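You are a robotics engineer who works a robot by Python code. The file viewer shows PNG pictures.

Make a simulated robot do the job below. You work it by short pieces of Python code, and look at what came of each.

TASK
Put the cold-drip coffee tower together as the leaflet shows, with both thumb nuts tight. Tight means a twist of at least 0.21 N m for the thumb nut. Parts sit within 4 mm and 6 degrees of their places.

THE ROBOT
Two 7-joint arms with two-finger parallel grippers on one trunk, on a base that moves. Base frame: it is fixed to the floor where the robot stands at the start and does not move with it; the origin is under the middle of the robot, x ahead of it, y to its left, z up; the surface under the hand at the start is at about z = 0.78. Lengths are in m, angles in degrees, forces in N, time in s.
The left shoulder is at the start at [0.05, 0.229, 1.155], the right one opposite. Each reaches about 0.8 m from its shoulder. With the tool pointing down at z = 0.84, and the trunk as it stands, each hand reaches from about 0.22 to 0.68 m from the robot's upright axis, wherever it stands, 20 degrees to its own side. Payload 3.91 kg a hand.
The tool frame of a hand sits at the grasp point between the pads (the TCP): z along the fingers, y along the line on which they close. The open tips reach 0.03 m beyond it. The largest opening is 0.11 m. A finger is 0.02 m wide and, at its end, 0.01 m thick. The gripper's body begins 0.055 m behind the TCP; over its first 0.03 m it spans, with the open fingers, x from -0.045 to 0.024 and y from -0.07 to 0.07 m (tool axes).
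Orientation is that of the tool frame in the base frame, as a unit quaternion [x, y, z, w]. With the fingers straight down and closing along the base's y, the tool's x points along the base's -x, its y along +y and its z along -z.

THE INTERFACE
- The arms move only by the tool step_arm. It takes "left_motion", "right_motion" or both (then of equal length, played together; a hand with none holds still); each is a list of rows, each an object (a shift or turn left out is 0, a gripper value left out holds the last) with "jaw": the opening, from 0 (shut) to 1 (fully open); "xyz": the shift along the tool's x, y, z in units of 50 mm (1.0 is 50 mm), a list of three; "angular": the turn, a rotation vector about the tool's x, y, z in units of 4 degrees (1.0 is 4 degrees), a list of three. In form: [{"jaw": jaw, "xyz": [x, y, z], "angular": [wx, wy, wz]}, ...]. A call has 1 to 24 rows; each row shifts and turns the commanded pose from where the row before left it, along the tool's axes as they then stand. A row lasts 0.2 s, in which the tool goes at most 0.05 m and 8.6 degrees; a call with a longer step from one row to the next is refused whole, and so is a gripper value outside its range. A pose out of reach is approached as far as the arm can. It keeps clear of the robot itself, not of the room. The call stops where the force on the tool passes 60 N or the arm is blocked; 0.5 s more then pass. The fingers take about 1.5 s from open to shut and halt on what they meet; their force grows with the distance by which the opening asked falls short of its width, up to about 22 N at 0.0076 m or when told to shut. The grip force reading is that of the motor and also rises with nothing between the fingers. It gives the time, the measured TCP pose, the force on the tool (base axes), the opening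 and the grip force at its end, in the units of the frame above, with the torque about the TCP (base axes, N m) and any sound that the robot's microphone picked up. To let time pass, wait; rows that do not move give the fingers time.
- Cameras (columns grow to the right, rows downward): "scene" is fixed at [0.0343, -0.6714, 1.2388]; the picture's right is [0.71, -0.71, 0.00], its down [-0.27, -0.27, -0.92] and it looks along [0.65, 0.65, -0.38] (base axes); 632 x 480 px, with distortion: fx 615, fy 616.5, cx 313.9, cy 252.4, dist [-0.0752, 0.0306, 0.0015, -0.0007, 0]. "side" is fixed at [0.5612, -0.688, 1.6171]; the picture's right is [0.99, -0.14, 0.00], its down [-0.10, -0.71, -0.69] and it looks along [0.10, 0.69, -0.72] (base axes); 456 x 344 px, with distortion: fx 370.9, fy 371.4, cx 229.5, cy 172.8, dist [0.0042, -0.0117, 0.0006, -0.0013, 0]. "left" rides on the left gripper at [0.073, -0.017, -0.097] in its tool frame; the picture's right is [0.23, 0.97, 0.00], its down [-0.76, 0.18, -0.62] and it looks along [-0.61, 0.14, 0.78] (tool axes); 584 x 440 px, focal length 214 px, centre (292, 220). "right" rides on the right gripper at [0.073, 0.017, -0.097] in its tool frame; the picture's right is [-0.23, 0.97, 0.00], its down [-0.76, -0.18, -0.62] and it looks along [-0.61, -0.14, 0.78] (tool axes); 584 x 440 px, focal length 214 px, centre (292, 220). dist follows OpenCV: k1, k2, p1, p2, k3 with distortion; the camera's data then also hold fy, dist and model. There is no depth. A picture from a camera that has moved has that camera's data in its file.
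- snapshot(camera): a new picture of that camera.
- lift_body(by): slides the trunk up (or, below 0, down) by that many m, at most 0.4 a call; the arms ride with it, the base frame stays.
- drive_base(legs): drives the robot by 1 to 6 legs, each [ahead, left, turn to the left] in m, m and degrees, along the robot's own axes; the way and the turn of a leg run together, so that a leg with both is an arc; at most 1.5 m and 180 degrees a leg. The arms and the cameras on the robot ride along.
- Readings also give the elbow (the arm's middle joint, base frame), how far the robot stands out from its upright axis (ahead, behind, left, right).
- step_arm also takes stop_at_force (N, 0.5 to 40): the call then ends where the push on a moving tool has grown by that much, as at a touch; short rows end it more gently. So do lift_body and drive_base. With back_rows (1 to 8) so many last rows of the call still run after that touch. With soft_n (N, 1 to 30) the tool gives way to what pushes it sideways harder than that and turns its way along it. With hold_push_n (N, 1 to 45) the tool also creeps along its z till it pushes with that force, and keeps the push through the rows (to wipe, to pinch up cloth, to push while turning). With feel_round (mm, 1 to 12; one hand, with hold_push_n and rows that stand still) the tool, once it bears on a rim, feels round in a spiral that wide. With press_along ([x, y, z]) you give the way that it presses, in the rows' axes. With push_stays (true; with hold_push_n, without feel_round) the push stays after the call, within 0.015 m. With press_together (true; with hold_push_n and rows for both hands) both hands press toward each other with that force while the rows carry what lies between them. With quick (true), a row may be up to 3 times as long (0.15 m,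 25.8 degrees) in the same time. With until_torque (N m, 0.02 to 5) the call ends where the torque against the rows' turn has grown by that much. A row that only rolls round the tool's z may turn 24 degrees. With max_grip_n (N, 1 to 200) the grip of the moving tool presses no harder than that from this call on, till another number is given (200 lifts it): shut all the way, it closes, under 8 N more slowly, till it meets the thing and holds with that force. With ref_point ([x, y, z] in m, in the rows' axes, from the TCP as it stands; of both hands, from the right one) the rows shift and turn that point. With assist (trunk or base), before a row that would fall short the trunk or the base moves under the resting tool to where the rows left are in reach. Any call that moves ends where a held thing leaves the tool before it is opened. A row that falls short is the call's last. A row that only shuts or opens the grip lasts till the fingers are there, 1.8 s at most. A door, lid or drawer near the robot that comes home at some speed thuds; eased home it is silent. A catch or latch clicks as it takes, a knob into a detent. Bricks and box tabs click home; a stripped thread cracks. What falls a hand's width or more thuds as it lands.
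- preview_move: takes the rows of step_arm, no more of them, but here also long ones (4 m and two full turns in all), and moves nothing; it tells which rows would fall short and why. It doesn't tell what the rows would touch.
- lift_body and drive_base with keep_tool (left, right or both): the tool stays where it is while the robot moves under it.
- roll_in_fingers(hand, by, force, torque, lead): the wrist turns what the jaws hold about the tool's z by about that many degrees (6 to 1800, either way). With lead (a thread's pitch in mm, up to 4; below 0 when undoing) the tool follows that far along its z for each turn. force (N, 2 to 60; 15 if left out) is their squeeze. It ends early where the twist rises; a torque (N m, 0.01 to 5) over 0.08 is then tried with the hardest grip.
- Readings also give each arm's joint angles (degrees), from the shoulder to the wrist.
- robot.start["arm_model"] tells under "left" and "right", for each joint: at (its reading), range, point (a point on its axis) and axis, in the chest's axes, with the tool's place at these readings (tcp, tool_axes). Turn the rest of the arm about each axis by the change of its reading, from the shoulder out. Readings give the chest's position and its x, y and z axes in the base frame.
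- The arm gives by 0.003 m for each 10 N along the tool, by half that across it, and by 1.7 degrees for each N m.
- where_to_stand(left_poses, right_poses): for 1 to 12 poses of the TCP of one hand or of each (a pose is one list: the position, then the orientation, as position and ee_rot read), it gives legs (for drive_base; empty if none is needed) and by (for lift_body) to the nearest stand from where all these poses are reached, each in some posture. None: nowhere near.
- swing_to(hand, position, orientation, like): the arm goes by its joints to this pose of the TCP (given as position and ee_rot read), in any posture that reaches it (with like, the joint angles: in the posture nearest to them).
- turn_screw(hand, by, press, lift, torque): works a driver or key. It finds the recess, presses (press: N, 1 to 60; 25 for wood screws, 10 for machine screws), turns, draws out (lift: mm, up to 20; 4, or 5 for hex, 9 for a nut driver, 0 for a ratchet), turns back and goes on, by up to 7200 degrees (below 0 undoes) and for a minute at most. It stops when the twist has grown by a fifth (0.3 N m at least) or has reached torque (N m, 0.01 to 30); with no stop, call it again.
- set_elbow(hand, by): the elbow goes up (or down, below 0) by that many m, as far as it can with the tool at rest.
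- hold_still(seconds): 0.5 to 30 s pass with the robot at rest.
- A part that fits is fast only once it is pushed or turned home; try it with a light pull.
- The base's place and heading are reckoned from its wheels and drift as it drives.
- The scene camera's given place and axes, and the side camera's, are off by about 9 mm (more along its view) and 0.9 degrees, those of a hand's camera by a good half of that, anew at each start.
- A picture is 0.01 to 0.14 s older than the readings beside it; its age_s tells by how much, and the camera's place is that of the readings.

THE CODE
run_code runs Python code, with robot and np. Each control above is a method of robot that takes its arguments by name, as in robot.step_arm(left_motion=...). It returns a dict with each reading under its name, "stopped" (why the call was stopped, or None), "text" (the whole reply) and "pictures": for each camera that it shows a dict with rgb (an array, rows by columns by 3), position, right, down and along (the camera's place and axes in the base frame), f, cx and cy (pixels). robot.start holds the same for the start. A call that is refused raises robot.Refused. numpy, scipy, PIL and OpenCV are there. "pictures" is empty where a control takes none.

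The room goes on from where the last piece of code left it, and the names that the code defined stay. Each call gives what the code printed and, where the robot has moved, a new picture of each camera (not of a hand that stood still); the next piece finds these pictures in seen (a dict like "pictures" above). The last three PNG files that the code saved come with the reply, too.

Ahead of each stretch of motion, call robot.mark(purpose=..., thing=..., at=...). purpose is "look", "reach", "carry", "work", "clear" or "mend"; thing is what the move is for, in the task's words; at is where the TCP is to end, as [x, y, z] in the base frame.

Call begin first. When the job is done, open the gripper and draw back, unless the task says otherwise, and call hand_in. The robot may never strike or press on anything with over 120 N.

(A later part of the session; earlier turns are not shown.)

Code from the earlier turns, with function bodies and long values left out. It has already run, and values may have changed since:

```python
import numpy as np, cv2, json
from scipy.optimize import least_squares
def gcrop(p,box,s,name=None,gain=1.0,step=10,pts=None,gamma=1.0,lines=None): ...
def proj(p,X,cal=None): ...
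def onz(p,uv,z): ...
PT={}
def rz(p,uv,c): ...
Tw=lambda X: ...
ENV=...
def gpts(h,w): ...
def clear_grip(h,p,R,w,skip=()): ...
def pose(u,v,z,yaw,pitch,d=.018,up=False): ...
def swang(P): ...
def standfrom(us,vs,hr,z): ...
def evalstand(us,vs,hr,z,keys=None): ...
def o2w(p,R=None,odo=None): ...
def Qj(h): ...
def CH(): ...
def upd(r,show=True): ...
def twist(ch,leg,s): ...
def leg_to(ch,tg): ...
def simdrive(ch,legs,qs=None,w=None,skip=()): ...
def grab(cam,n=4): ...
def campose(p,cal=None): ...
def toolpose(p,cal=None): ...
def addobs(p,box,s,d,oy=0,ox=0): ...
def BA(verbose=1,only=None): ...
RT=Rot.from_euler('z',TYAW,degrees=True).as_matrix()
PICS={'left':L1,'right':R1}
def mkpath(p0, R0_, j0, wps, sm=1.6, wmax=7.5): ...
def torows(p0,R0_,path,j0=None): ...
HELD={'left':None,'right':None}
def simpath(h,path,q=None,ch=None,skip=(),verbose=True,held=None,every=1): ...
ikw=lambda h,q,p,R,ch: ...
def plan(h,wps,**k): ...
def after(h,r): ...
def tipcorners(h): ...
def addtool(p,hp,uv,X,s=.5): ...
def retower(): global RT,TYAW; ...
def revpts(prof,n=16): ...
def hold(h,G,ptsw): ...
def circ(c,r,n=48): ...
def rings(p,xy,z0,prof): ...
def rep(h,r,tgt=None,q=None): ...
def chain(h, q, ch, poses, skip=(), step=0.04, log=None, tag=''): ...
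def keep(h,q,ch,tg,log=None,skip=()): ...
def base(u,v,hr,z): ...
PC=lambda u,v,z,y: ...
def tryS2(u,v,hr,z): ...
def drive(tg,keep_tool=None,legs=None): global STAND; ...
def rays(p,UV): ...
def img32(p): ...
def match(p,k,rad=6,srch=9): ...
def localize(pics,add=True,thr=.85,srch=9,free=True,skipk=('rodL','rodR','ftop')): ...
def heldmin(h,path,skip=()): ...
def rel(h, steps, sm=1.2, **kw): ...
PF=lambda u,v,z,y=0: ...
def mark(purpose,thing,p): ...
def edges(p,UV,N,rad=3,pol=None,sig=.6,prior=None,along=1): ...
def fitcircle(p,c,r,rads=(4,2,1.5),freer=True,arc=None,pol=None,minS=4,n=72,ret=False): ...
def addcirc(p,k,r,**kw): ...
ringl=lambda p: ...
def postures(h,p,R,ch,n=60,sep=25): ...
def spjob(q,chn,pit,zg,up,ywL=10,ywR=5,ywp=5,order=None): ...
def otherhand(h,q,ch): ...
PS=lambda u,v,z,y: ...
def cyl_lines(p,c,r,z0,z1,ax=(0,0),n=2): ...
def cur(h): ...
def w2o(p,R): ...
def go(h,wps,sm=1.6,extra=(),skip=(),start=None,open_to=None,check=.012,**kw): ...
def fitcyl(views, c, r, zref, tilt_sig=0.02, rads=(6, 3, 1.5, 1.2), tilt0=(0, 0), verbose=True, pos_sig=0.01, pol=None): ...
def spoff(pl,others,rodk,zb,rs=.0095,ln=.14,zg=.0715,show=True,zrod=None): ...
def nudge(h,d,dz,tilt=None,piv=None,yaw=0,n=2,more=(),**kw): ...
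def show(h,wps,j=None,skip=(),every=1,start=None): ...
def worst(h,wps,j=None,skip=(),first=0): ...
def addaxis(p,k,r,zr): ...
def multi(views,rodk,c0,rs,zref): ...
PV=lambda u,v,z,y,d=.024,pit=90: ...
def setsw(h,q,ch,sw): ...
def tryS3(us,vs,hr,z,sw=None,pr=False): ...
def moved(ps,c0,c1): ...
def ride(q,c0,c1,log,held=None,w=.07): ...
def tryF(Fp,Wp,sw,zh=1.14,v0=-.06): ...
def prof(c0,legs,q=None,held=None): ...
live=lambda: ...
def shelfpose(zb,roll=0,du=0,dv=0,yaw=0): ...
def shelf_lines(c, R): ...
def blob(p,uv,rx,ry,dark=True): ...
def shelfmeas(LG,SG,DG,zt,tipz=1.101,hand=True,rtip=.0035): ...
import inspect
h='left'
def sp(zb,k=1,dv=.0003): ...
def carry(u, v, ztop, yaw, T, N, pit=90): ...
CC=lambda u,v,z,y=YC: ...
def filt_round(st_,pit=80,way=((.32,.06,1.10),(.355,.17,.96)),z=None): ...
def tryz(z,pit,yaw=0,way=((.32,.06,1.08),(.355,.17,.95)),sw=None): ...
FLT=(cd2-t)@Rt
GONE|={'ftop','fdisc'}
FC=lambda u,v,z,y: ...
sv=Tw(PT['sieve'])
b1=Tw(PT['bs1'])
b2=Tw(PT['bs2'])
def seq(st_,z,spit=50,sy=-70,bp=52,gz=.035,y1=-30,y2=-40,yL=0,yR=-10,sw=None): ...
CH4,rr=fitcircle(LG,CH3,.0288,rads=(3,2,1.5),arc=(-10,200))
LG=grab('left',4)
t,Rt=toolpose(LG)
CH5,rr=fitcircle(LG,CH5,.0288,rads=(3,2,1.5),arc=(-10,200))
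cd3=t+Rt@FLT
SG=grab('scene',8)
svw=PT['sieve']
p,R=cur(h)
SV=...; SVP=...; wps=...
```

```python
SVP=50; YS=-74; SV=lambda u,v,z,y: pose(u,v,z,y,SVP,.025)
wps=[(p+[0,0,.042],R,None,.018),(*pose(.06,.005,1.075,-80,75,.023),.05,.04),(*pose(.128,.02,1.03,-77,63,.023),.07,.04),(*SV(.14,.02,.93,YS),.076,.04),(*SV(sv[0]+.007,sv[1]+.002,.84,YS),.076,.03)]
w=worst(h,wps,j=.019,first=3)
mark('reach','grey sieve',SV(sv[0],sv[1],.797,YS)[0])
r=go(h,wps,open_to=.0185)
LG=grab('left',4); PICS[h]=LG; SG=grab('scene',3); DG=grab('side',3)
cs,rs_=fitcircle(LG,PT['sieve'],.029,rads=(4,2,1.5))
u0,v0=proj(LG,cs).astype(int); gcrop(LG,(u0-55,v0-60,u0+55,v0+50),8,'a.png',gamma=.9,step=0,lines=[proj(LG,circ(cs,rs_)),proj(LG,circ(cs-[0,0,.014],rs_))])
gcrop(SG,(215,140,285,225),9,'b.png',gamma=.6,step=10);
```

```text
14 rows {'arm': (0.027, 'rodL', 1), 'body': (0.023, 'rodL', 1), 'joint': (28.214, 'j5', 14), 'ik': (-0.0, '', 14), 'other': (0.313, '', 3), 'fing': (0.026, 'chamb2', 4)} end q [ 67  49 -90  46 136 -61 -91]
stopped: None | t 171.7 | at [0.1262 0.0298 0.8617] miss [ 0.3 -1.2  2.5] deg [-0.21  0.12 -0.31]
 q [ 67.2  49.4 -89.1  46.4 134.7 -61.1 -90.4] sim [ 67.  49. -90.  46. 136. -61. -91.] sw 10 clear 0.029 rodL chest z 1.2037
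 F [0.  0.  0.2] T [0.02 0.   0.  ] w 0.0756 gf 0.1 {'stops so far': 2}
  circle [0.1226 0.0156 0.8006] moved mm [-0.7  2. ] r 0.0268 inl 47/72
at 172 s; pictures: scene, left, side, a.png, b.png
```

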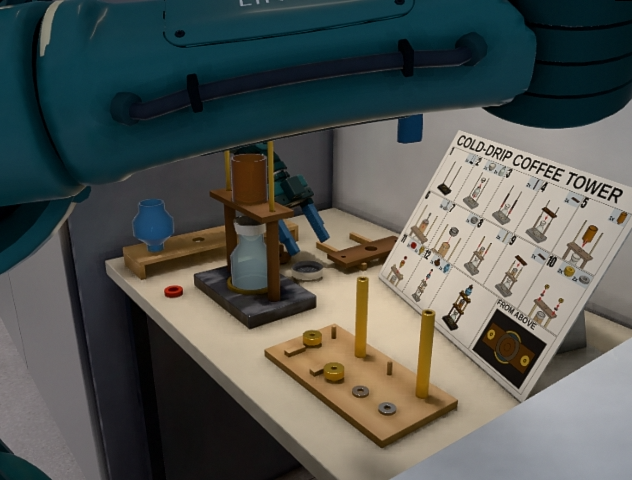

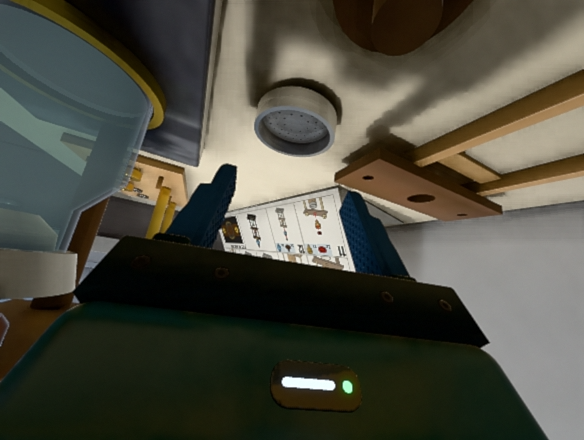

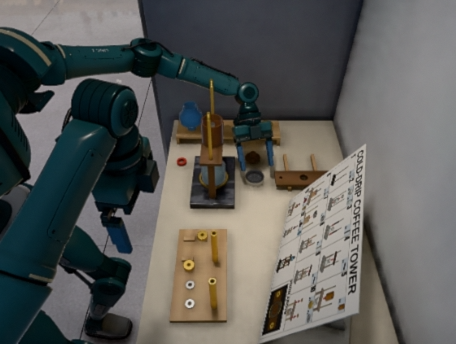

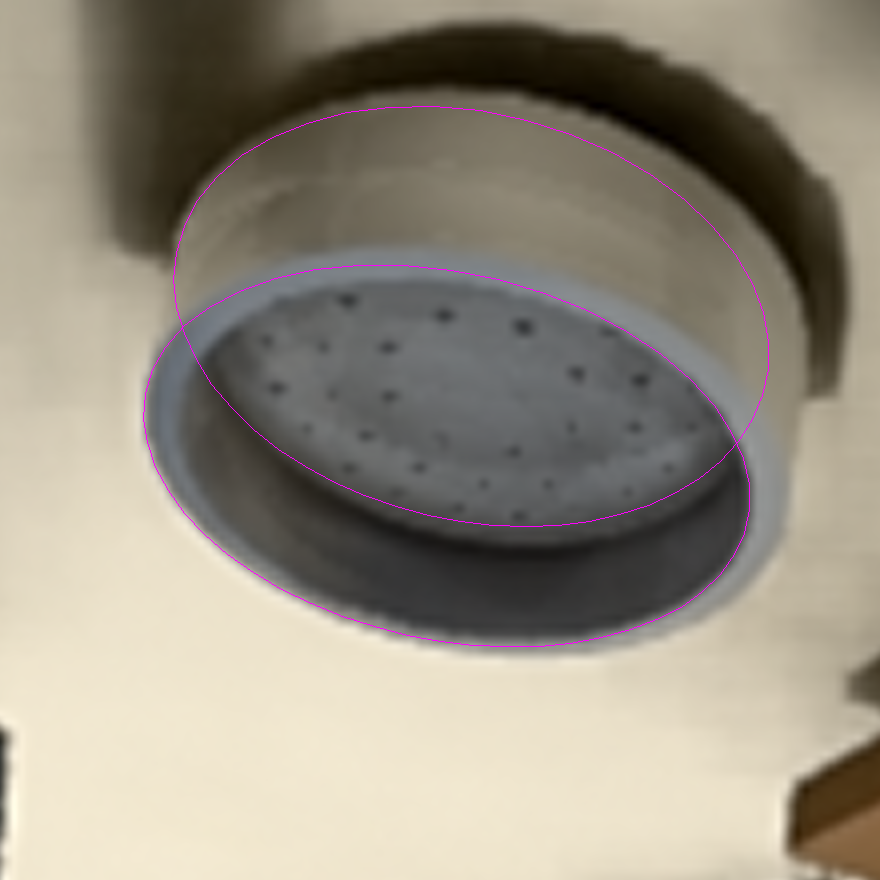

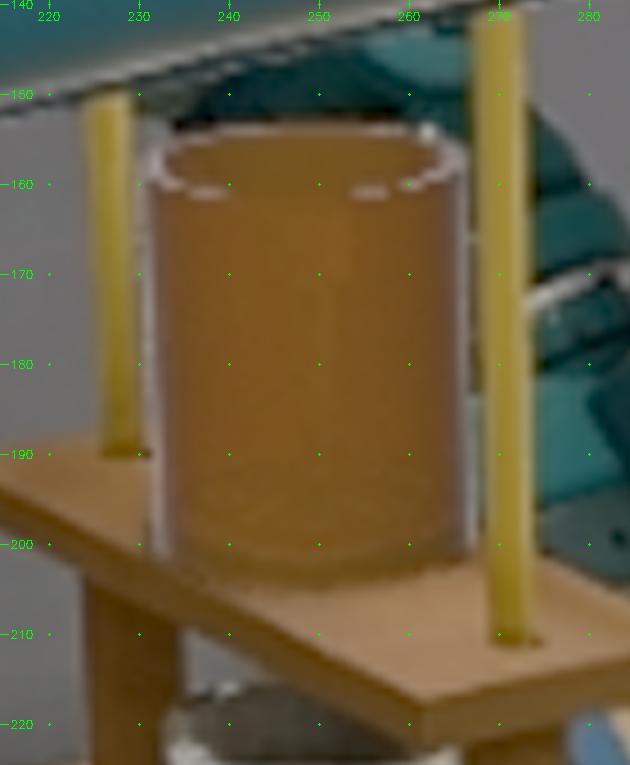

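```python
def fitpts(p,uvs,c,r,freez=False,freer=True):
    uvs=np.array(uvs,float)
    def res(x):
        P=np.array([onz(p,uv,c[2]+(x[3] if freez else 0)) for uv in uvs]); return np.r_[np.hypot(*(P[:,:2]-x[:2]).T)-(x[2] if freer else r),x[3]*.01]
    s=least_squares(res,np.r_[c[:2],r,0],x_scale=.001); x=s.x; cc=np.r_[x[:2],c[2]+(x[3] if freez else 0)]
    print('  fit',np.round(Tw(cc),4),'r %.4f'%x[2],'res mm',np.round(s.fun[:-1]*1000,2)); return cc,(x[2] if freer else r)
def crop2uv(pts,box,s): return [((x+.5)/s-.5+box[0],(y+.5)/s-.5+box[1]) for x,y in pts]
box=(u0-55,v0-60,u0+55,v0+50)
cs,rs_=fitpts(LG,crop2uv([(147,410),(790,510),(520,655),(400,243),(260,565),(700,620),(200,305),(680,340)],box,8),PT['sieve'],.0288)
cs,_=fitcircle(LG,cs,rs_,rads=(1.2,1.2),freer=True); rs_=_
cb,rb=fitcircle(LG,cs-[0,0,.014],rs_,rads=(2,1.2),arc=(30,190),freer=False)
gcrop(LG,box,8,'a.png',gamma=.9,step=0,lines=[proj(LG,circ(cs,rs_)),proj(LG,circ(cs-[0,0,.014],rs_))])
t,Rt=toolpose(LG); p,R=cur(h); print('pic-cur',np.round((t-p)@RT*1000,2))
print(Tw(onz(LG,np.array([380.,55.]),.8116)))
```

```text
fit [0.1242 0.0171 0.8006] r 0.0281 res mm [ 0.26  0.06  0.54  0.53 -0.97  0.21  0.26 -0.9 ]
  circle [0.1241 0.0166 0.8006] moved mm [-0.1 -0.5] r 0.0284 inl 69/72
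  circle [0.1241 0.0165 0.7866] moved mm [ 0.  -0.1] r 0.0284 inl 72/72
pic-cur [ 0.48 -0.69  0.88]
[0.1221 0.0959 0.8116]
at 172 s; pictures: a.png
```

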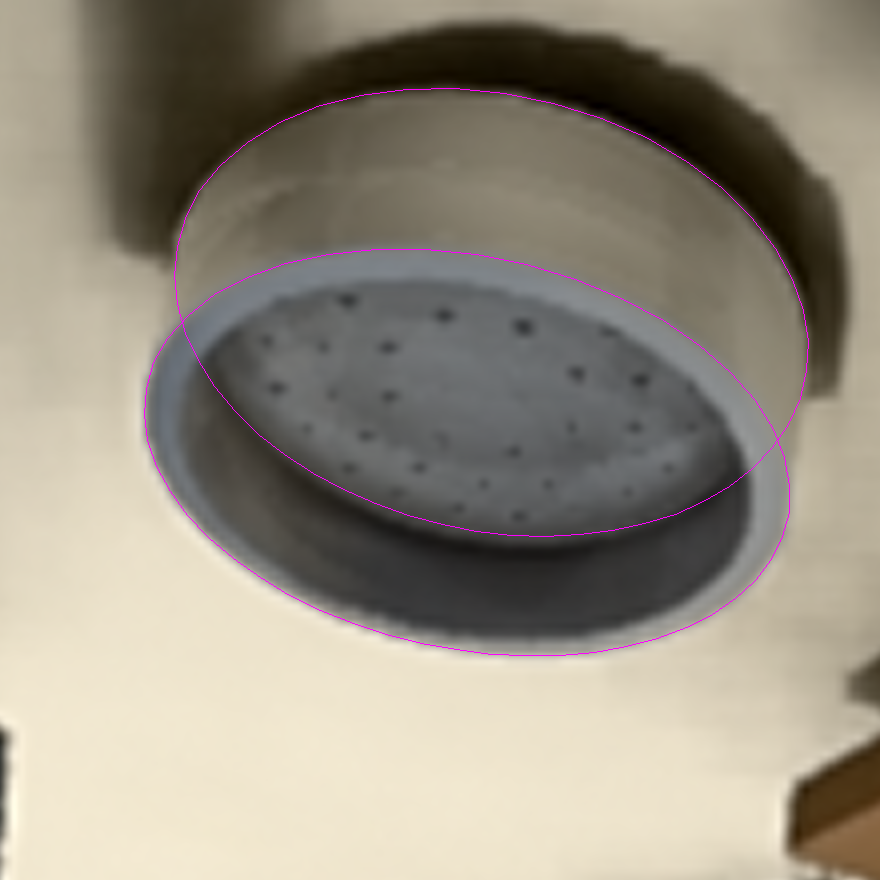

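```python
sg=Tw(np.r_[cs[:2],.8]+(p-t))+[.0004,-.0014,0]; print(sg)
GS=SV(sg[0],sg[1],.7965,YS); pre=SV(sg[0]+.001,sg[1],.815,YS)
wps=[(*pre,.073,.016),(*GS,.072,.011)]
w=worst(h,wps,skip=('sieve',))
r=go(h,wps,extra=[{'jaw':0.0}],skip=('sieve',),max_grip_n=16,sm=1.3)
LG=grab('left',4); PICS[h]=LG; t,Rt=toolpose(LG); SG=grab('scene',4)
c0=np.r_[(t+Rt@np.array([0,0,.025]))[:2],.8]
u0,v0=proj(LG,c0).astype(int); box=(u0-65,v0-60,u0+65,v0+50)
cs2,rs2=fitcircle(LG,np.r_[cs[:2],.8006],.0285,rads=(2.5,1.5,1.2),freer=True)
gcrop(LG,box,7,'a.png',gamma=.9,step=0,lines=[proj(LG,circ(cs2,rs2)),proj(LG,circ(cs2-[0,0,.014],rs2))]);
gcrop(SG,(273,230,343,290),13,'b.png',gamma=.7,step=10);
```

```text
[0.124  0.0159 0.7991]
5 rows {'arm': (0.024, 'rodL', 5), 'body': (0.022, 'rack', 5), 'fing': (0.006, 'table', 5), 'joint': (26.917, 'j5', 5), 'ik': (-0.0, '', 5), 'other': (0.343, '', 1)} end q [ 62  45 -88  39 137 -60 -97]
stopped: None | t 174.5 | at [0.1203 0.0299 0.8164] miss [ 0.8 -1.5  0.8] deg [ 0.25 -0.06 -0.31]
 q [ 61.5  45.4 -86.4  39.6 135.4 -60.1 -96. ] sim [ 62.  45. -88.  39. 137. -60. -97.] sw 10 clear 0.023 rodL chest z 1.2037
 F [ 0.1  0.3 -0.6] T [-0.06  0.03  0.  ] w 0.0562 gf 13.0 {'stops so far': 2}
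  circle [0.1241 0.0151 0.8006] moved mm [ 0.  -1.5] r 0.0285 inl 54/72
at 175 s; pictures: scene, left, side, a.png, b.png
```

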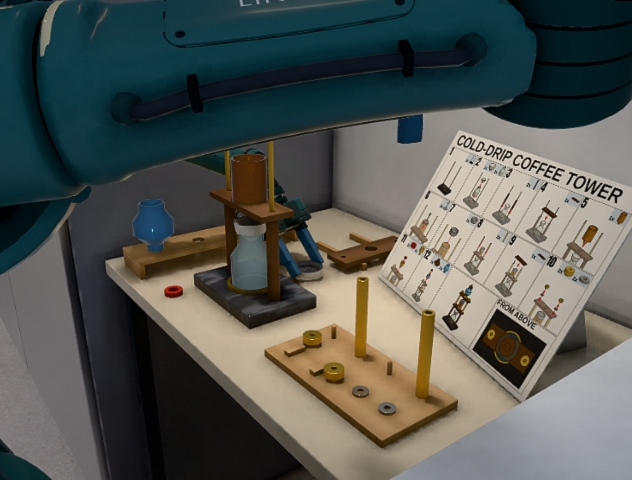

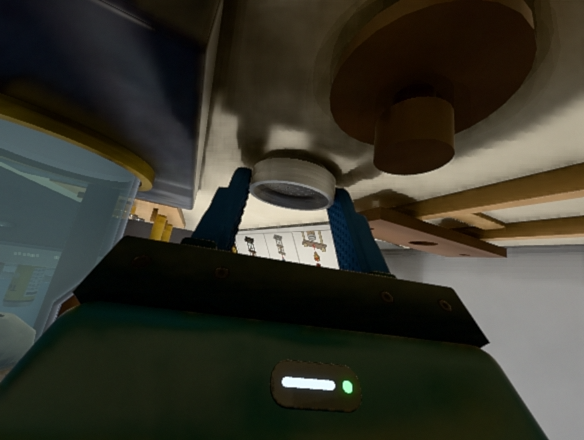

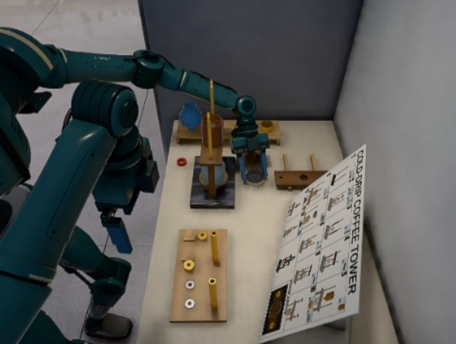

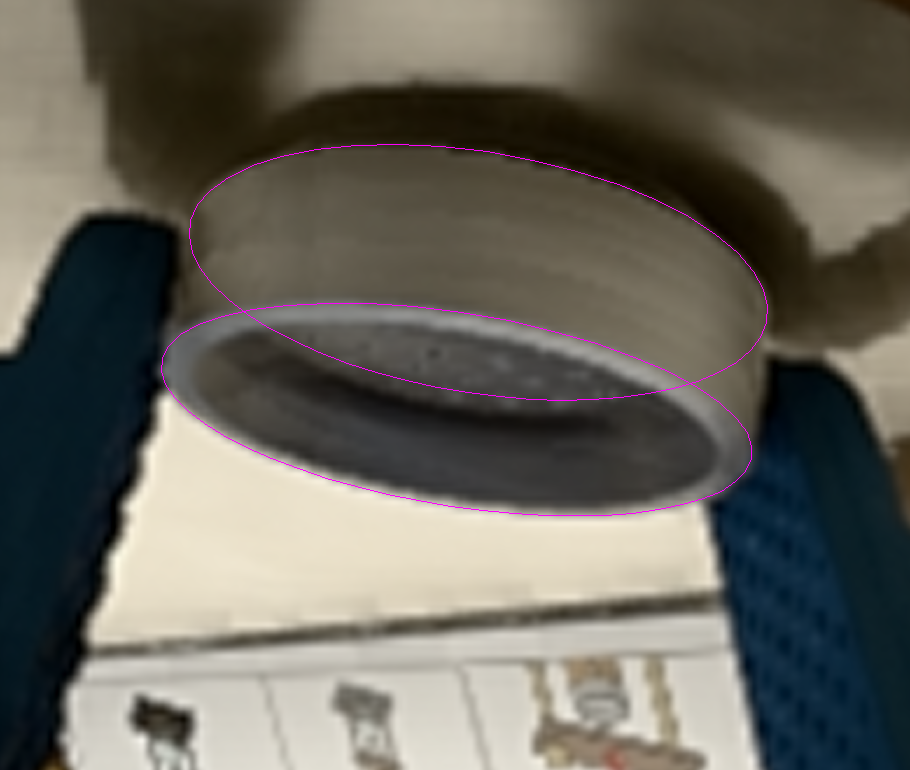

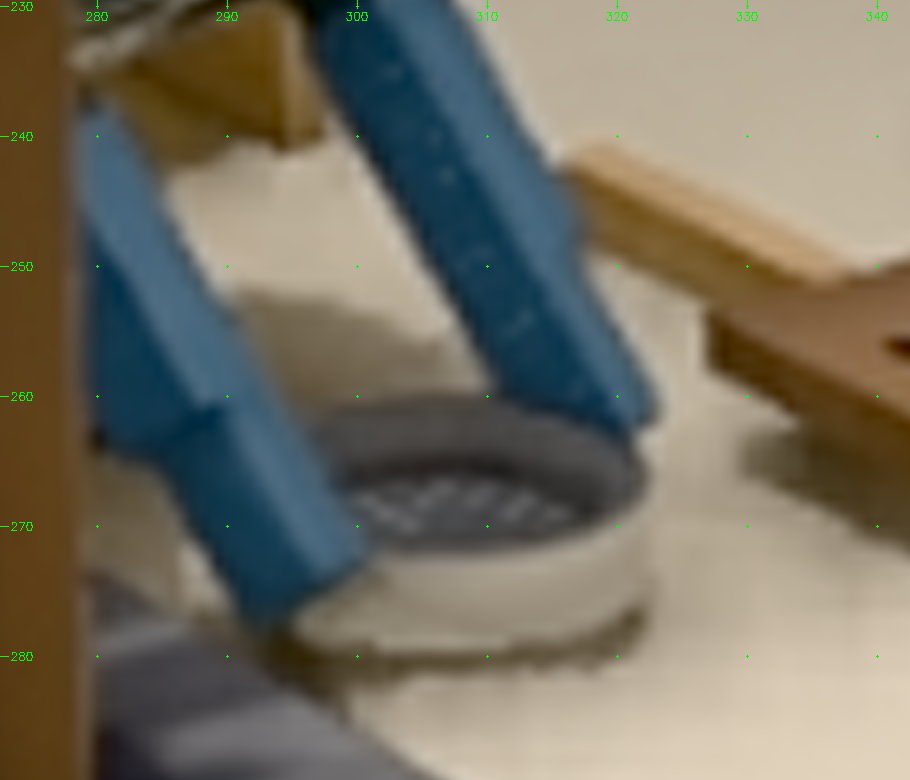

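```python
SVT=(cs2-t)@Rt; SVN=Rt.T@np.array([0,0,1.]); print(SVT*1000)
HELD[h]=(revpts([(.0285,0),(.0285,-.014),(.025,-.014),(.025,-.02),(.001,-.02)])+cs2-t)@Rt
ENV.pop('sieve',None); GONE.add('sieve')
SC=lambda u,v,z,y: carry(u,v,z,y,SVT,SVN,SVP)
cch=Tw(CH4); p,R=cur(h)
for yP in(-20,-12,-5):
    print(yP,clear_grip(h,*SC(cch[0],cch[1],1.038,yP),.068,skip=('chamb2',)))
yP=-12
wps=[(*SC(.127,.015,.83,YS),None,.02),(*SC(.14,.02,.93,YS),None,.04),(*SC(.135,.015,1.08,-68),None,.045),(*SC(.085,0,1.105,-35),None,.04),(*SC(.03,0,1.085,-15),None,.035),(*SC(cch[0],cch[1],1.052,yP),None,.022)]
show(h,wps);
```

```text
[-1.2987 -0.5026 21.938 ]
-20 [(0.0116, 'rodL'), (0.0124, 'rodL')]
-12 [(0.018, 'rodL'), (0.0162, 'rodL')]
-5 [(0.025, 'rodL'), (0.0176, 'rodL')]
 1 [0.121 0.031 0.822] [ 62  46 -86  40 135 -60 -95] sw   9 el [-0.18  0.13  1.1 ] arm 0.025 rodL body 0.029 rack fing 0.012 table held 0.005 table  
 2 [0.123 0.03  0.839] [ 64  48 -87  44 134 -60 -93] sw   9 el [-0.19  0.14  1.11] arm 0.027 rodL body 0.029 shelfA fing 0.024 shelfB held 0.023 table  
 3 [0.126 0.031 0.869] [ 67  50 -88  48 133 -61 -89] sw   8 el [-0.19  0.15  1.12] arm 0.031 rodL body 0.023 shelfA fing 0.040 shelfB held 0.042 shelfB  
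 4 [0.131 0.033 0.906] [ 72  52 -88  51 131 -63 -85] sw   7 el [-0.19  0.16  1.14] arm 0.034 rodL body 0.026 shelfA fing 0.048 shelfA held 0.070 shelfB  
 5 [0.135 0.034 0.944] [ 76  54 -89  54 130 -66 -81] sw   5 el [-0.19  0.16  1.16] arm 0.039 rodL body 0.039 shelfA fing 0.055 shelfA held 0.081 funnel  
 6 [0.135 0.033 0.985] [ 81  57 -89  58 128 -67 -75] sw   3 el [-0.2   0.17  1.17] arm 0.050 rodL body 0.054 chamb2 fing 0.066 chamb2 held 0.082 shelfA  
 7 [0.133 0.032 1.028] [ 86  59 -89  63 126 -69 -68] sw   1 el [-0.21  0.18  1.19] arm 0.070 rodL body 0.051 rodL fing 0.065 chamb2 held 0.081 chamb2  
 8 [0.131 0.03  1.07 ] [ 91  60 -89  65 124 -71 -63] sw  -1 el [-0.21  0.19  1.21] arm 0.079 partition body 0.050 rodL fing 0.071 rodL held 0.081 chamb2  
 9 [0.125 0.027 1.096] [ 94  63 -89  71 122 -70 -55] sw  -2 el [-0.22  0.19  1.22] arm 0.071 partition body 0.053 rodL fing 0.071 rodL held 0.085 chamb2  
10 [0.113 0.023 1.103] [ 96  67 -90  79 118 -65 -43] sw  -2 el [-0.24  0.21  1.22] arm 0.058 partition body 0.047 rodL fing 0.068 rodL held 0.079 chamb2  
11 [0.101 0.019 1.109] [ 98  70 -92  87 112 -61 -31] sw  -2 el [-0.26  0.22  1.22] arm 0.049 partition body 0.033 rodL fing 0.069 rodL held 0.074 chamb2  
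12 [0.088 0.014 1.114] [101  73 -93  95 105 -59 -18] sw  -2 el [-0.27  0.22  1.22] arm 0.044 partition body 0.035 rodL fing 0.072 rodL held 0.070 chamb2  
13 [0.076 0.01  1.119] [103  75 -94 102  97 -58  -4] sw  -3 el [-0.28  0.23  1.22] arm 0.042 partition body 0.042 rodL fing 0.065 rodR held 0.067 chamb2  
14 [0.058 0.008 1.116] [104  78 -95 109  89 -58  10] sw  -2 el [-0.29  0.24  1.22] arm 0.043 partition body 0.048 rodL fing 0.051 rodR held 0.058 chamb2  
15 [0.038 0.006 1.109] [104  81 -95 116  81 -59  23] sw  -2 el [-0.31  0.24  1.22] arm 0.045 partition body 0.034 rodL fing 0.037 rodL held 0.048 chamb2  
16 [0.019 0.005 1.1  ] [104  83 -96 122  74 -62  35] sw  -2 el [-0.32  0.24  1.22] arm 0.049 partition body 0.029 rodL fing 0.020 rodL held 0.040 chamb2  
17 [0.003 0.004 1.087] [103  84 -97 127  69 -62  41] sw  -1 el [-0.32  0.25  1.21] arm 0.054 partition body 0.030 rodL fing 0.018 rodL held 0.026 chamb2  
18 [-0.009  0.003  1.073] [101  86 -98 130  66 -61  45] sw   0 el [-0.33  0.25  1.21] arm 0.059 partition body 0.028 rodL fing 0.019 chamb2 held 0.012 chamb2  
19 [-0.013  0.003  1.068] [101  86 -99 131  64 -61  46] sw   0 el [-0.34  0.25  1.21] arm 0.061 partition body 0.028 rodL fing 0.014 chamb2 held 0.007 chamb2
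at 175 s; pictures: none, as the robot has not moved
```

```python
yP=-9
wps=[(*SC(.127,.015,.83,YS),None,.02),(*SC(.14,.02,.93,YS),None,.04),(*SC(.135,.015,1.08,-68),None,.045),(*SC(.085,0,1.105,-35),None,.04),(*SC(.03,0,1.085,-13),None,.035),(*SC(cch[0],cch[1],1.051,yP),None,.022)]
w=worst(h,wps,first=2)
mark('carry','grey sieve',SC(cch[0],cch[1],1.038,yP)[0])
r=go(h,wps)
LG=grab('left',4); PICS[h]=LG; t,Rt=toolpose(LG); SG=grab('scene',4); DG=grab('side',4)
cs3=t+Rt@SVT; print('sieve model',Tw(cs3))
u0,v0=proj(LG,cs3).astype(int); box=(u0-65,v0-100,u0+65,v0+30)
CH6,rr=fitcircle(LG,CH4,.0288,rads=(3,2,1.5),arc=(90,270),freer=False)
gcrop(LG,box,7,'a.png',gamma=.8,step=0,lines=[proj(LG,circ(cs3,.0285)),proj(LG,circ(cs3-[0,0,.014],.0285)),proj(LG,circ(CH6,.0288))]);
gcrop(SG,(215,125,285,205),10,'b.png',gamma=.6,step=10);
gcrop(DG,(185,90,240,150),12,'c.png',gamma=.6,step=10);
```

```text
19 rows {'arm': (0.025, 'rodL', 1), 'body': (0.023, 'shelfA', 3), 'joint': (12.587, 'j4', 19), 'ik': (-0.0, '', 19), 'other': (0.29, '', 19), 'fing': (0.013, 'chamb2', 19), 'held': (0.006, 'chamb2', 19)} end q [101  85 -99 131  62 -63  51]
stopped: None | t 178.7 | at [-0.0138  0.0037  1.0676] miss [-0.5  1.4  0.6] deg [-0.06 -0.25 -0.25]
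 q [ 98.2  86.  -97.  131.6  61.4 -62.6  50.5] sim [101.  85. -99. 131.  62. -63.  51.] sw 0 clear 0.058 partition chest z 1.2064
 F [-0.2 -0.  -0.3] T [0.02 0.01 0.01] w 0.0562 gf 12.6 {'stops so far': 2}
sieve model [0.0008 0.0004 1.0515]
  circle [ 0.0002 -0.0002  1.024 ] moved mm [-1.3  0.2] r 0.0288 inl 59/72
at 179 s; pictures: scene, left, side, a.png, b.png, c.png
```

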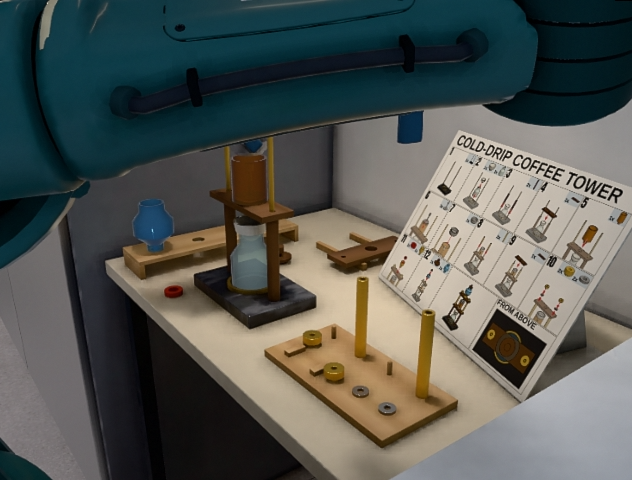

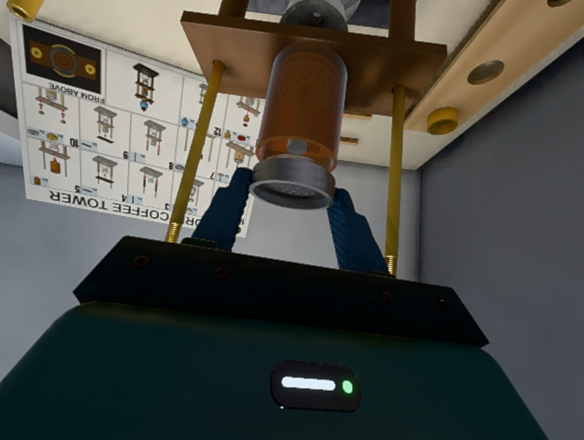

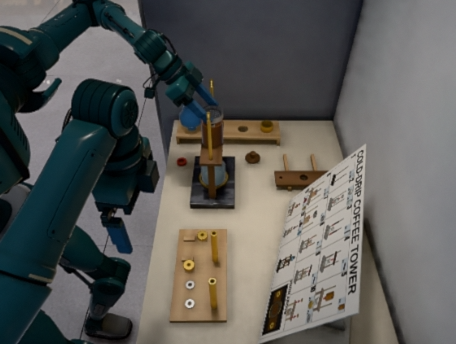

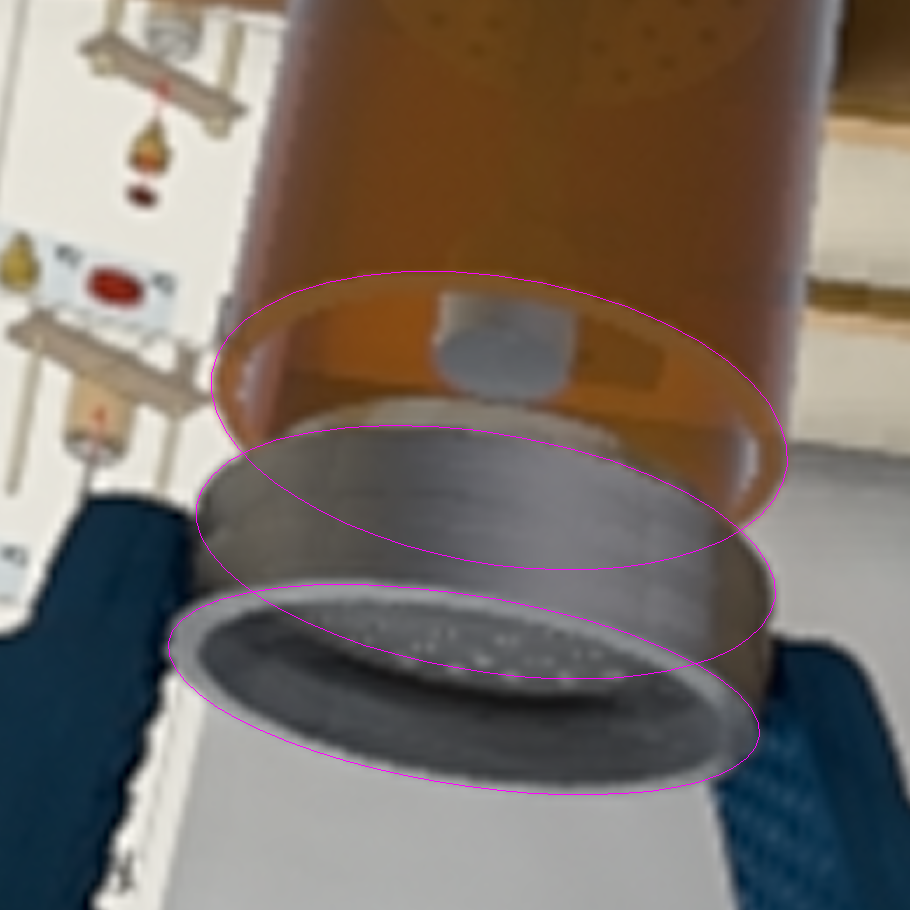

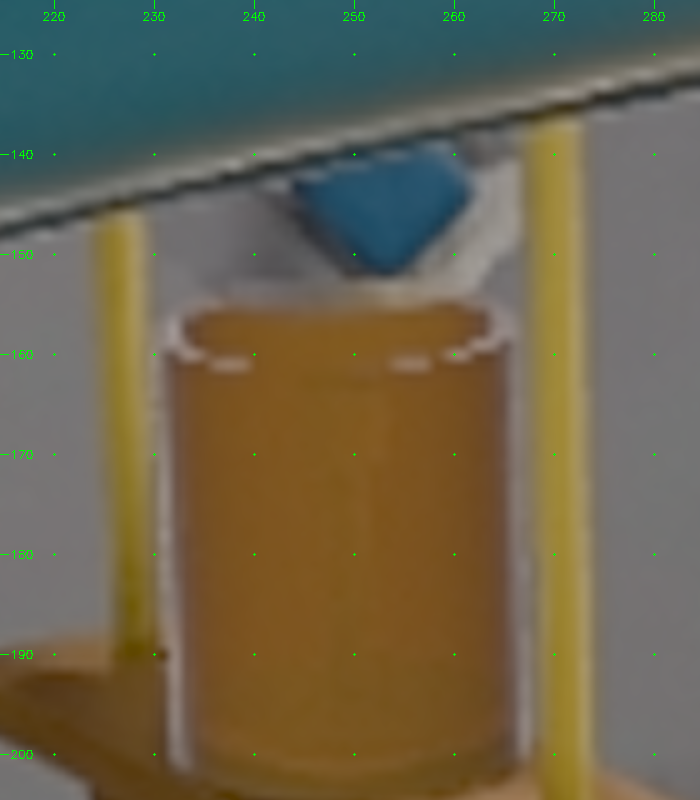

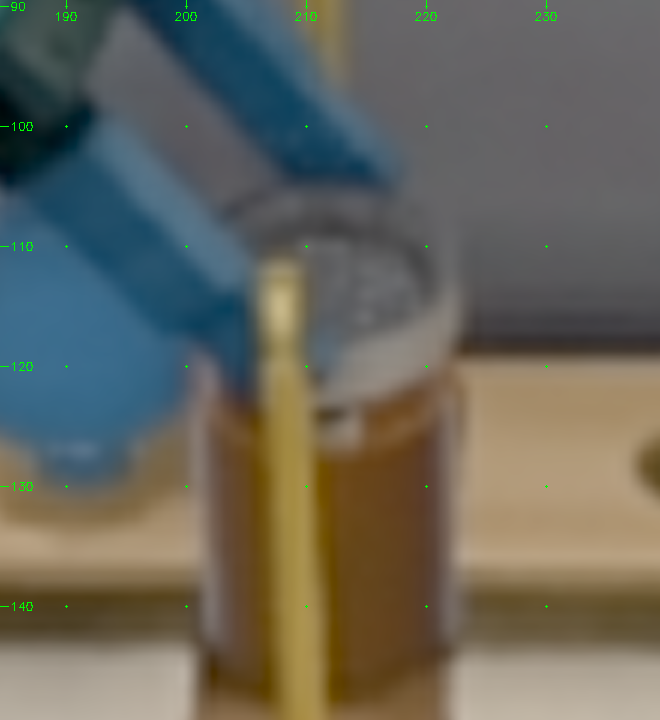

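```python
r=nudge(h,[-.0011,.0002],-.003,n=1,more=[(-.015,.005)],stop_at_force=3.5)
LG=grab('left',4); PICS[h]=LG; t,Rt=toolpose(LG); SG=grab('scene',4)
cs3=t+Rt@SVT; print('sieve model',Tw(cs3))
gcrop(LG,box,7,'a.png',gamma=.8,step=0,lines=[proj(LG,circ(cs3,.0285)),proj(LG,circ(cs3-[0,0,.014],.0285))]);
gcrop(SG,(215,125,285,205),10,'b.png',gamma=.6,step=10);
```

```text
stopped: stopped in row 5 (left hand): the force on the tool changed by as much as was asked; the commanded pose now lies on the row's line, as far along as the tool got | t 180.3 | at [-0.0144  0.0034  1.0548] miss [0.1 0.3 5.5] deg [-0.08 -0.08 -0.29]
 q [ 96.2  86.  -97.8 131.7  58.9 -60.8  51.7] sim [ 96.  86. -99. 132.  58. -61.  53.] sw 1 clear 0.059 partition chest z 1.2064
 F [0.1 0.  0.1] T [-0.01 -0.06  0.  ] w 0.0562 gf 13.1 {'stops so far': 2, 'stopped in row 5 (left hand)': "the force on the tool changed by as much as was asked; the commanded pose now lies on the row's line, as far along as the tool got"}
sieve model [0.0004 0.0001 1.0395]
at 180 s; pictures: scene, left, side, a.png, b.png
```

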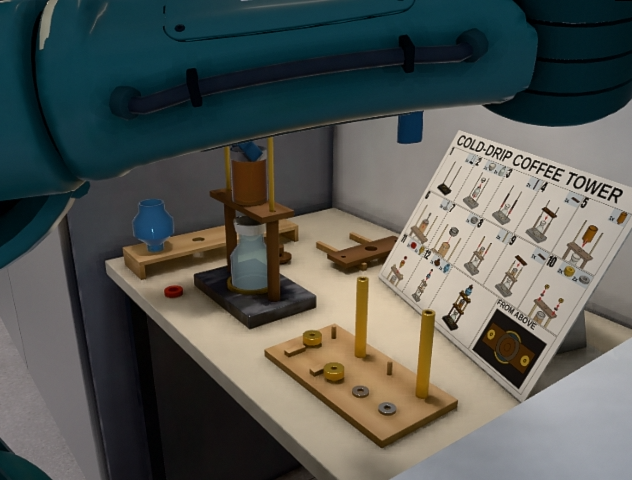

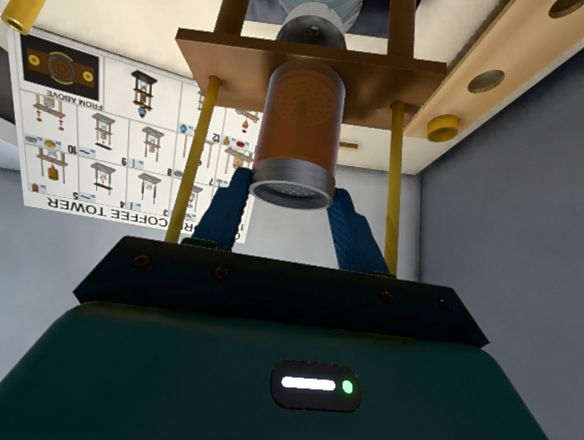

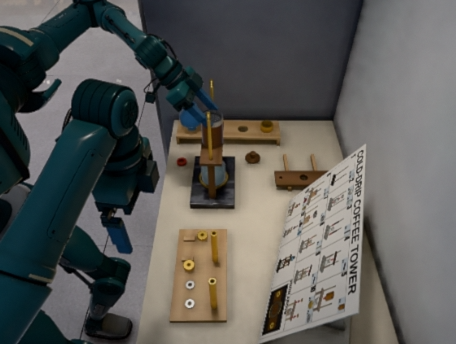

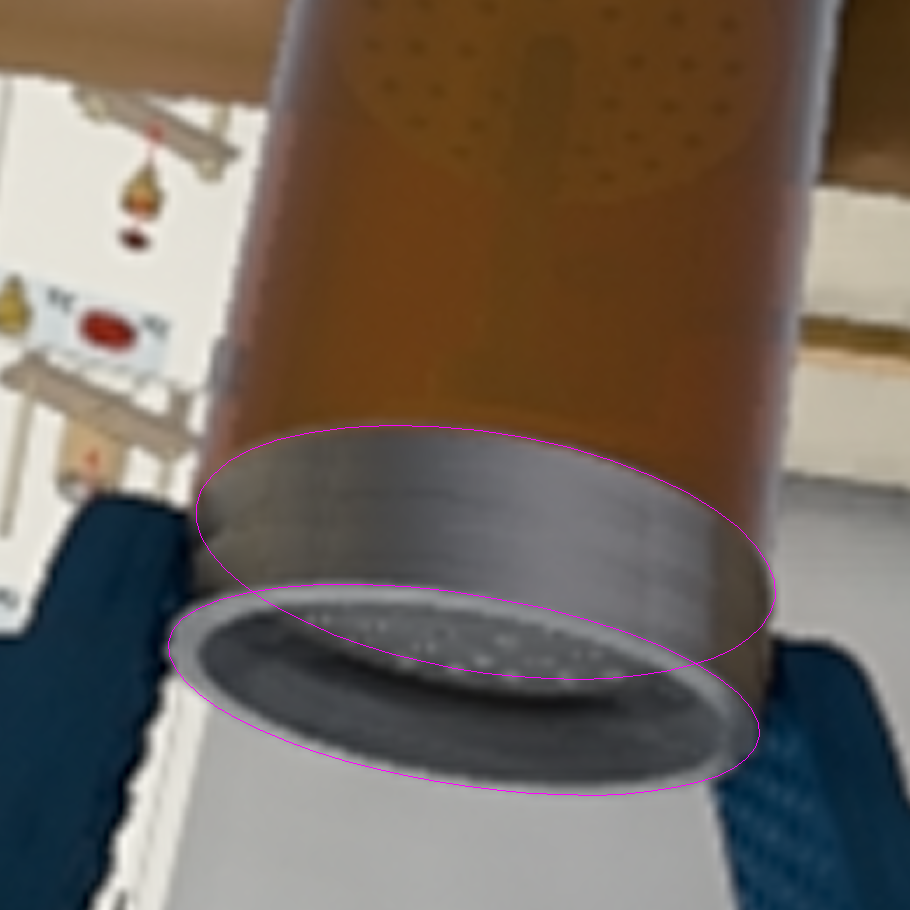

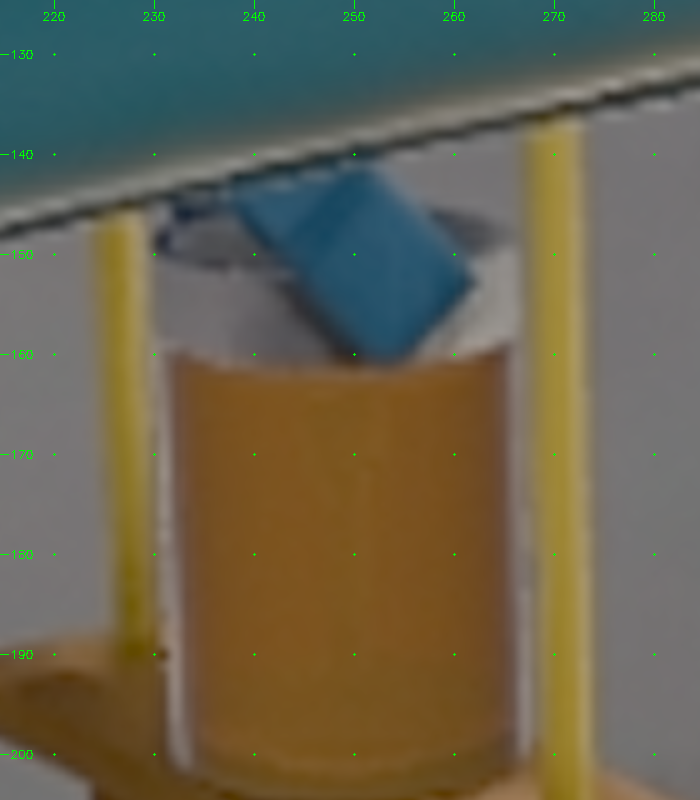

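```python
ENV['chamb2']=('c',0,0,.029,.953,1.0395)
ch=CH(); q0=Qj(h); print(Tw(cur('right')[0]))
for bp,gz in((45,.04),(52,.035),(60,.03)):
  B=lambda u,v,z,y: pose(u,v,z-gz,y,bp,.016)
  for y1,y2 in((-30,-40),(-45,-55)):
    log=[]
    q,*_=chain(h,q0,ch,[SC(0,0,1.12,yP),B(.02,-.14,1.16,-25),B(b1[0]-.01,b1[1],.97,y1),B(b1[0],b1[1],.91,y1)],log=log,tag='bs1'); o1=otherhand(h,q,ch)
    q,*_=chain(h,q,ch,[B(b1[0],b1[1],.95,y1),B(.04,-.17,1.2,-25),B(0.01,0,1.24,-10),B(0,.07,1.228,-5),B(0,.07,1.071,-5)],log=log,tag='L')
    cL=clear_grip(h,*B(0,.07,1.071,-5),.03,skip=())
    oo=[]
    for P in [B(0,.07,1.18,-5),B(.02,-.15,1.17,-25),B(b2[0]-.01,b2[1]+.02,.98,y2),B(b2[0],b2[1],.91,y2),B(b2[0],b2[1],.95,y2),B(.03,-.2,1.2,-25),B(0,-.07,1.228,-15),B(0,-.07,1.071,-15)]:
        q,*_=chain(h,q,ch,[P],log=log); oo.append(int(1000*otherhand(h,q,ch)))
    print(bp,y1,y2,' '.join(log),int(o1*1000),oo,cL,clear_grip(h,*B(0,-.07,1.071,-15),.03))
```

```text
[-0.0932 -0.4045  1.1707]
45 -30 -40 bs1[42 part|12 j4|sw2] L[41 part|14 j4|sw1] [74 rodL|14 j4|sw-9] [42 part|13 j4|sw1] [60 rodR|17 j4|sw3] [48 cham|40 j2|sw1] [52 rodR|41 j2|sw2] [57 rodR|22 j4|sw2] [44 part|15 j4|sw-5] [41 part|9 j4|sw3] 135 [342, 154, 30, 77, 41, 110, 222, 229] [(0.0203, 'rodL'), (0.011, 'rodL')] [(0.0203, 'rodR'), (0.0096, 'chamb2')]
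45 -45 -55 bs1[42 part|12 j4|sw3] L[41 part|14 j4|sw1] [74 rodL|14 j4|sw-9] [42 part|13 j4|sw1] [51 rodR|17 j4|sw5] [42 bs1|42 j3|sw3] [44 rodR|43 j3|sw4] [50 rodR|23 j4|sw2] [44 part|15 j4|sw-5] [41 part|9 j4|sw3] 163 [342, 154, 60, 96, 65, 110, 222, 229] [(0.0203, 'rodL'), (0.011, 'rodL')] [(0.0203, 'rodR'), (0.0096, 'chamb2')]
52 -30 -40 bs1[41 part|12 j4|sw3] L[41 part|18 j4|sw0] [66 part|18 j4|sw-10] [41 part|18 j4|sw0] [61 rodR|21 j4|sw4] [50 rodR|38 j2|sw3] [52 rodR|39 j2|sw4] [59 rodR|28 j4|sw2] [52 part|20 j4|sw-6] [42 part|12 j4|sw2] 117 [342, 152, 13, 58, 23, 110, 222, 226] [(0.019, 'rodL'), (0.011, 'rodL')] [(0.019, 'rodR'), (0.0101, 'chamb2')]
52 -45 -55 bs1[41 part|12 j4|sw4] L[41 part|18 j4|sw0] [66 part|18 j4|sw-10] [41 part|18 j4|sw0] [54 rodR|22 j4|sw5] [43 rodR|41 j2|sw4] [44 rodR|42 j2|sw4] [52 rodR|28 j4|sw2] [52 part|20 j4|sw-5] [42 part|12 j4|sw2] 144 [342, 152, 41, 78, 47, 110, 222, 226] [(0.019, 'rodL'), (0.011, 'rodL')] [(0.019, 'rodR'), (0.0101, 'chamb2')]
60 -30 -40 bs1[40 part|12 j4|sw5] L[41 part|22 j4|sw-1] [50 part|23 j4|sw-11] [41 part|24 j4|sw0] [65 rodR|28 j4|sw5] [48 rodR|35 j2|sw5] [56 rodR|36 j2|sw5] [64 rodR|34 j6|sw1] [62 part|26 j6|sw-6] [48 part|17 j4|sw1] 101 [342, 151, -1, 46, 11, 111, 223, 223] [(0.0172, 'rodL'), (0.011, 'rodL')] [(0.0172, 'rodR'), (0.011, 'rodR')]
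60 -45 -55 bs1[40 rodR|12 j4|sw5] L[41 part|22 j4|sw-1] [50 part|23 j4|sw-11] [41 part|24 j4|sw0] [57 rodR|28 j4|sw4] [41 rodR|37 j2|sw4] [48 rodR|39 j2|sw4] [56 rodR|34 j6|sw2] [62 part|27 j6|sw-5] [48 part|17 j4|sw2] 123 [342, 151, 17, 55, 22, 111, 223, 223] [(0.0172, 'rodL'), (0.011, 'rodL')] [(0.0172, 'rodR'), (0.011, 'rodR')]
at 180 s; pictures: none, as the robot has not moved
```

```python
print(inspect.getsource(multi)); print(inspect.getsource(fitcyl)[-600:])
BP=48; GZ=.038; B=lambda u,v,z,y: pose(u,v,z-GZ,y,BP,.016)
p,R=cur(h); y1=-35; hd=np.array([np.cos(np.radians(y1)),np.sin(np.radians(y1))])
wps=[(p+[0,0,.025],R,None,.02),(*SC(.0,0,1.135,yP),.05,.04),(*B(.02,-.13,1.17,-25),.04,.045),(*B(b1[0]-.02*hd[0],b1[1]+.012-.02*hd[1],1.03,y1),.04,.045),(*B(b1[0]-.035*hd[0],b1[1]-.035*hd[1],.935,y1),.04,.03)]
w=worst(h,wps,j=.068,first=2)
if w['fing']>.012 and w['body']>.015:
    mark('reach','brass spacer',B(b1[0],b1[1],.91,y1)[0])
    r=go(h,wps,open_to=.068)
    LG=grab('left',4); PICS[h]=LG; SG=grab('scene',4); DG=grab('side',4); RG=grab('right',4)
```

```text
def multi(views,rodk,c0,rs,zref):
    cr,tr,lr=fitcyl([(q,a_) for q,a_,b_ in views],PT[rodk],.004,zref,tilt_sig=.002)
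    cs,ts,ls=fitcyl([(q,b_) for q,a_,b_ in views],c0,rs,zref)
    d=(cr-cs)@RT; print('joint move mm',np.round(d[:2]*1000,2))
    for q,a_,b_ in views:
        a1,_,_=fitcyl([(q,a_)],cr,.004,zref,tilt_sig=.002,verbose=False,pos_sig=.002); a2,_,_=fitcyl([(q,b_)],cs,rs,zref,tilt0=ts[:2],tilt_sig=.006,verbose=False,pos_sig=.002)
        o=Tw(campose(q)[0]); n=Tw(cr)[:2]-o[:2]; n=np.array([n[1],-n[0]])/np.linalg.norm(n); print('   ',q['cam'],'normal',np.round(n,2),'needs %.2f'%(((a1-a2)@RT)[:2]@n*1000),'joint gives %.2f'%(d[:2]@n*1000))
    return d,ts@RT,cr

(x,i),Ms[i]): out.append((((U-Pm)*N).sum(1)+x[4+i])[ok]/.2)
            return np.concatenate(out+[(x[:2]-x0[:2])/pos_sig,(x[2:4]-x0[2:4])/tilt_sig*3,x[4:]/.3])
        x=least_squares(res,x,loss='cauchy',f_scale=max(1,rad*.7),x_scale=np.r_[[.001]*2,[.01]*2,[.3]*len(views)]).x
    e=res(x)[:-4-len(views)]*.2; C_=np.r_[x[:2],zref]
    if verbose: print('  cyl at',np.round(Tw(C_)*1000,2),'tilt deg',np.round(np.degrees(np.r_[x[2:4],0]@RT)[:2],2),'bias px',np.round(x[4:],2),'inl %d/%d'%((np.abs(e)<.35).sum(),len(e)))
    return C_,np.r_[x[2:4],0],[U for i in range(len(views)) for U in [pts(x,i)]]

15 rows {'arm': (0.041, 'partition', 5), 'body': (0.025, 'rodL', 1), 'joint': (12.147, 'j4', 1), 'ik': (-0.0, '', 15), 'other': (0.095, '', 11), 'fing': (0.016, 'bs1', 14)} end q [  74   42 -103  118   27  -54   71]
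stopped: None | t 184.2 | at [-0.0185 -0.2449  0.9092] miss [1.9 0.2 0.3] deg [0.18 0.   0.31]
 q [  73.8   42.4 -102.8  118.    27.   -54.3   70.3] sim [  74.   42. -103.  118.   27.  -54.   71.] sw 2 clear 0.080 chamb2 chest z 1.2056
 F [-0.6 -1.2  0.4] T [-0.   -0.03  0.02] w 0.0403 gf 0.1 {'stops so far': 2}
at 184 s; pictures: scene, left, side
```

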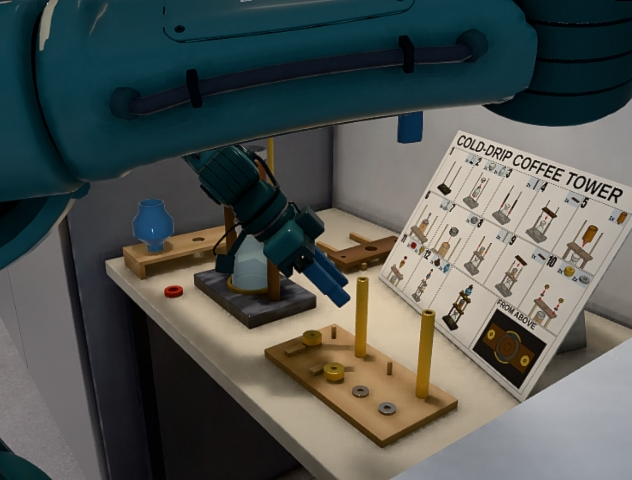

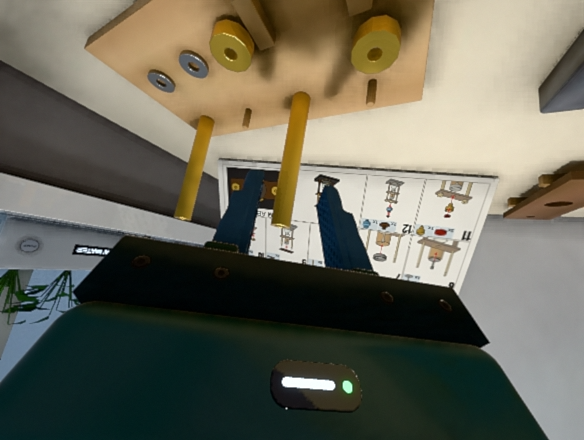

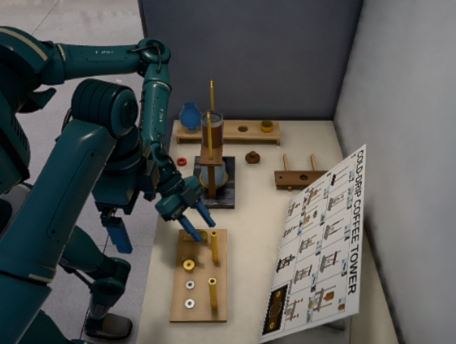

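```python
NUTPIC=LG
cb,tb,ls=fitcyl([(LG,[(.80,.90)]),(SG,[(.80,.90)]),(DG,[(.81,.90)]),(RG,[(.81,.90)])],PT['bs1'],.0075,.872)
cb1,tb1,ls1=fitcyl([(LG,[(.80,.90)])],cb,.0075,.872,tilt0=tb[:2],tilt_sig=.005,pos_sig=.002)
gcrop(LG,(255,80,335,235),6,'a.png',gamma=.8,step=0,pts=np.vstack(ls1[0]))
gcrop(LG,(135,0,415,110),5,'b.png',gamma=.8,step=20)
gcrop(SG,(275,320,410,425),8,'c.png',gamma=.8,step=10);
```

```text
cyl at [  16.25 -271.77  872.  ] tilt deg [-0.04  0.03] bias px [ 0.27  0.26 -0.17  0.16] inl 432/500
  cyl at [  15.91 -271.56  872.  ] tilt deg [-0.03  0.06] bias px [0.24] inl 118/132
at 184 s; pictures: a.png, b.png, c.png
```

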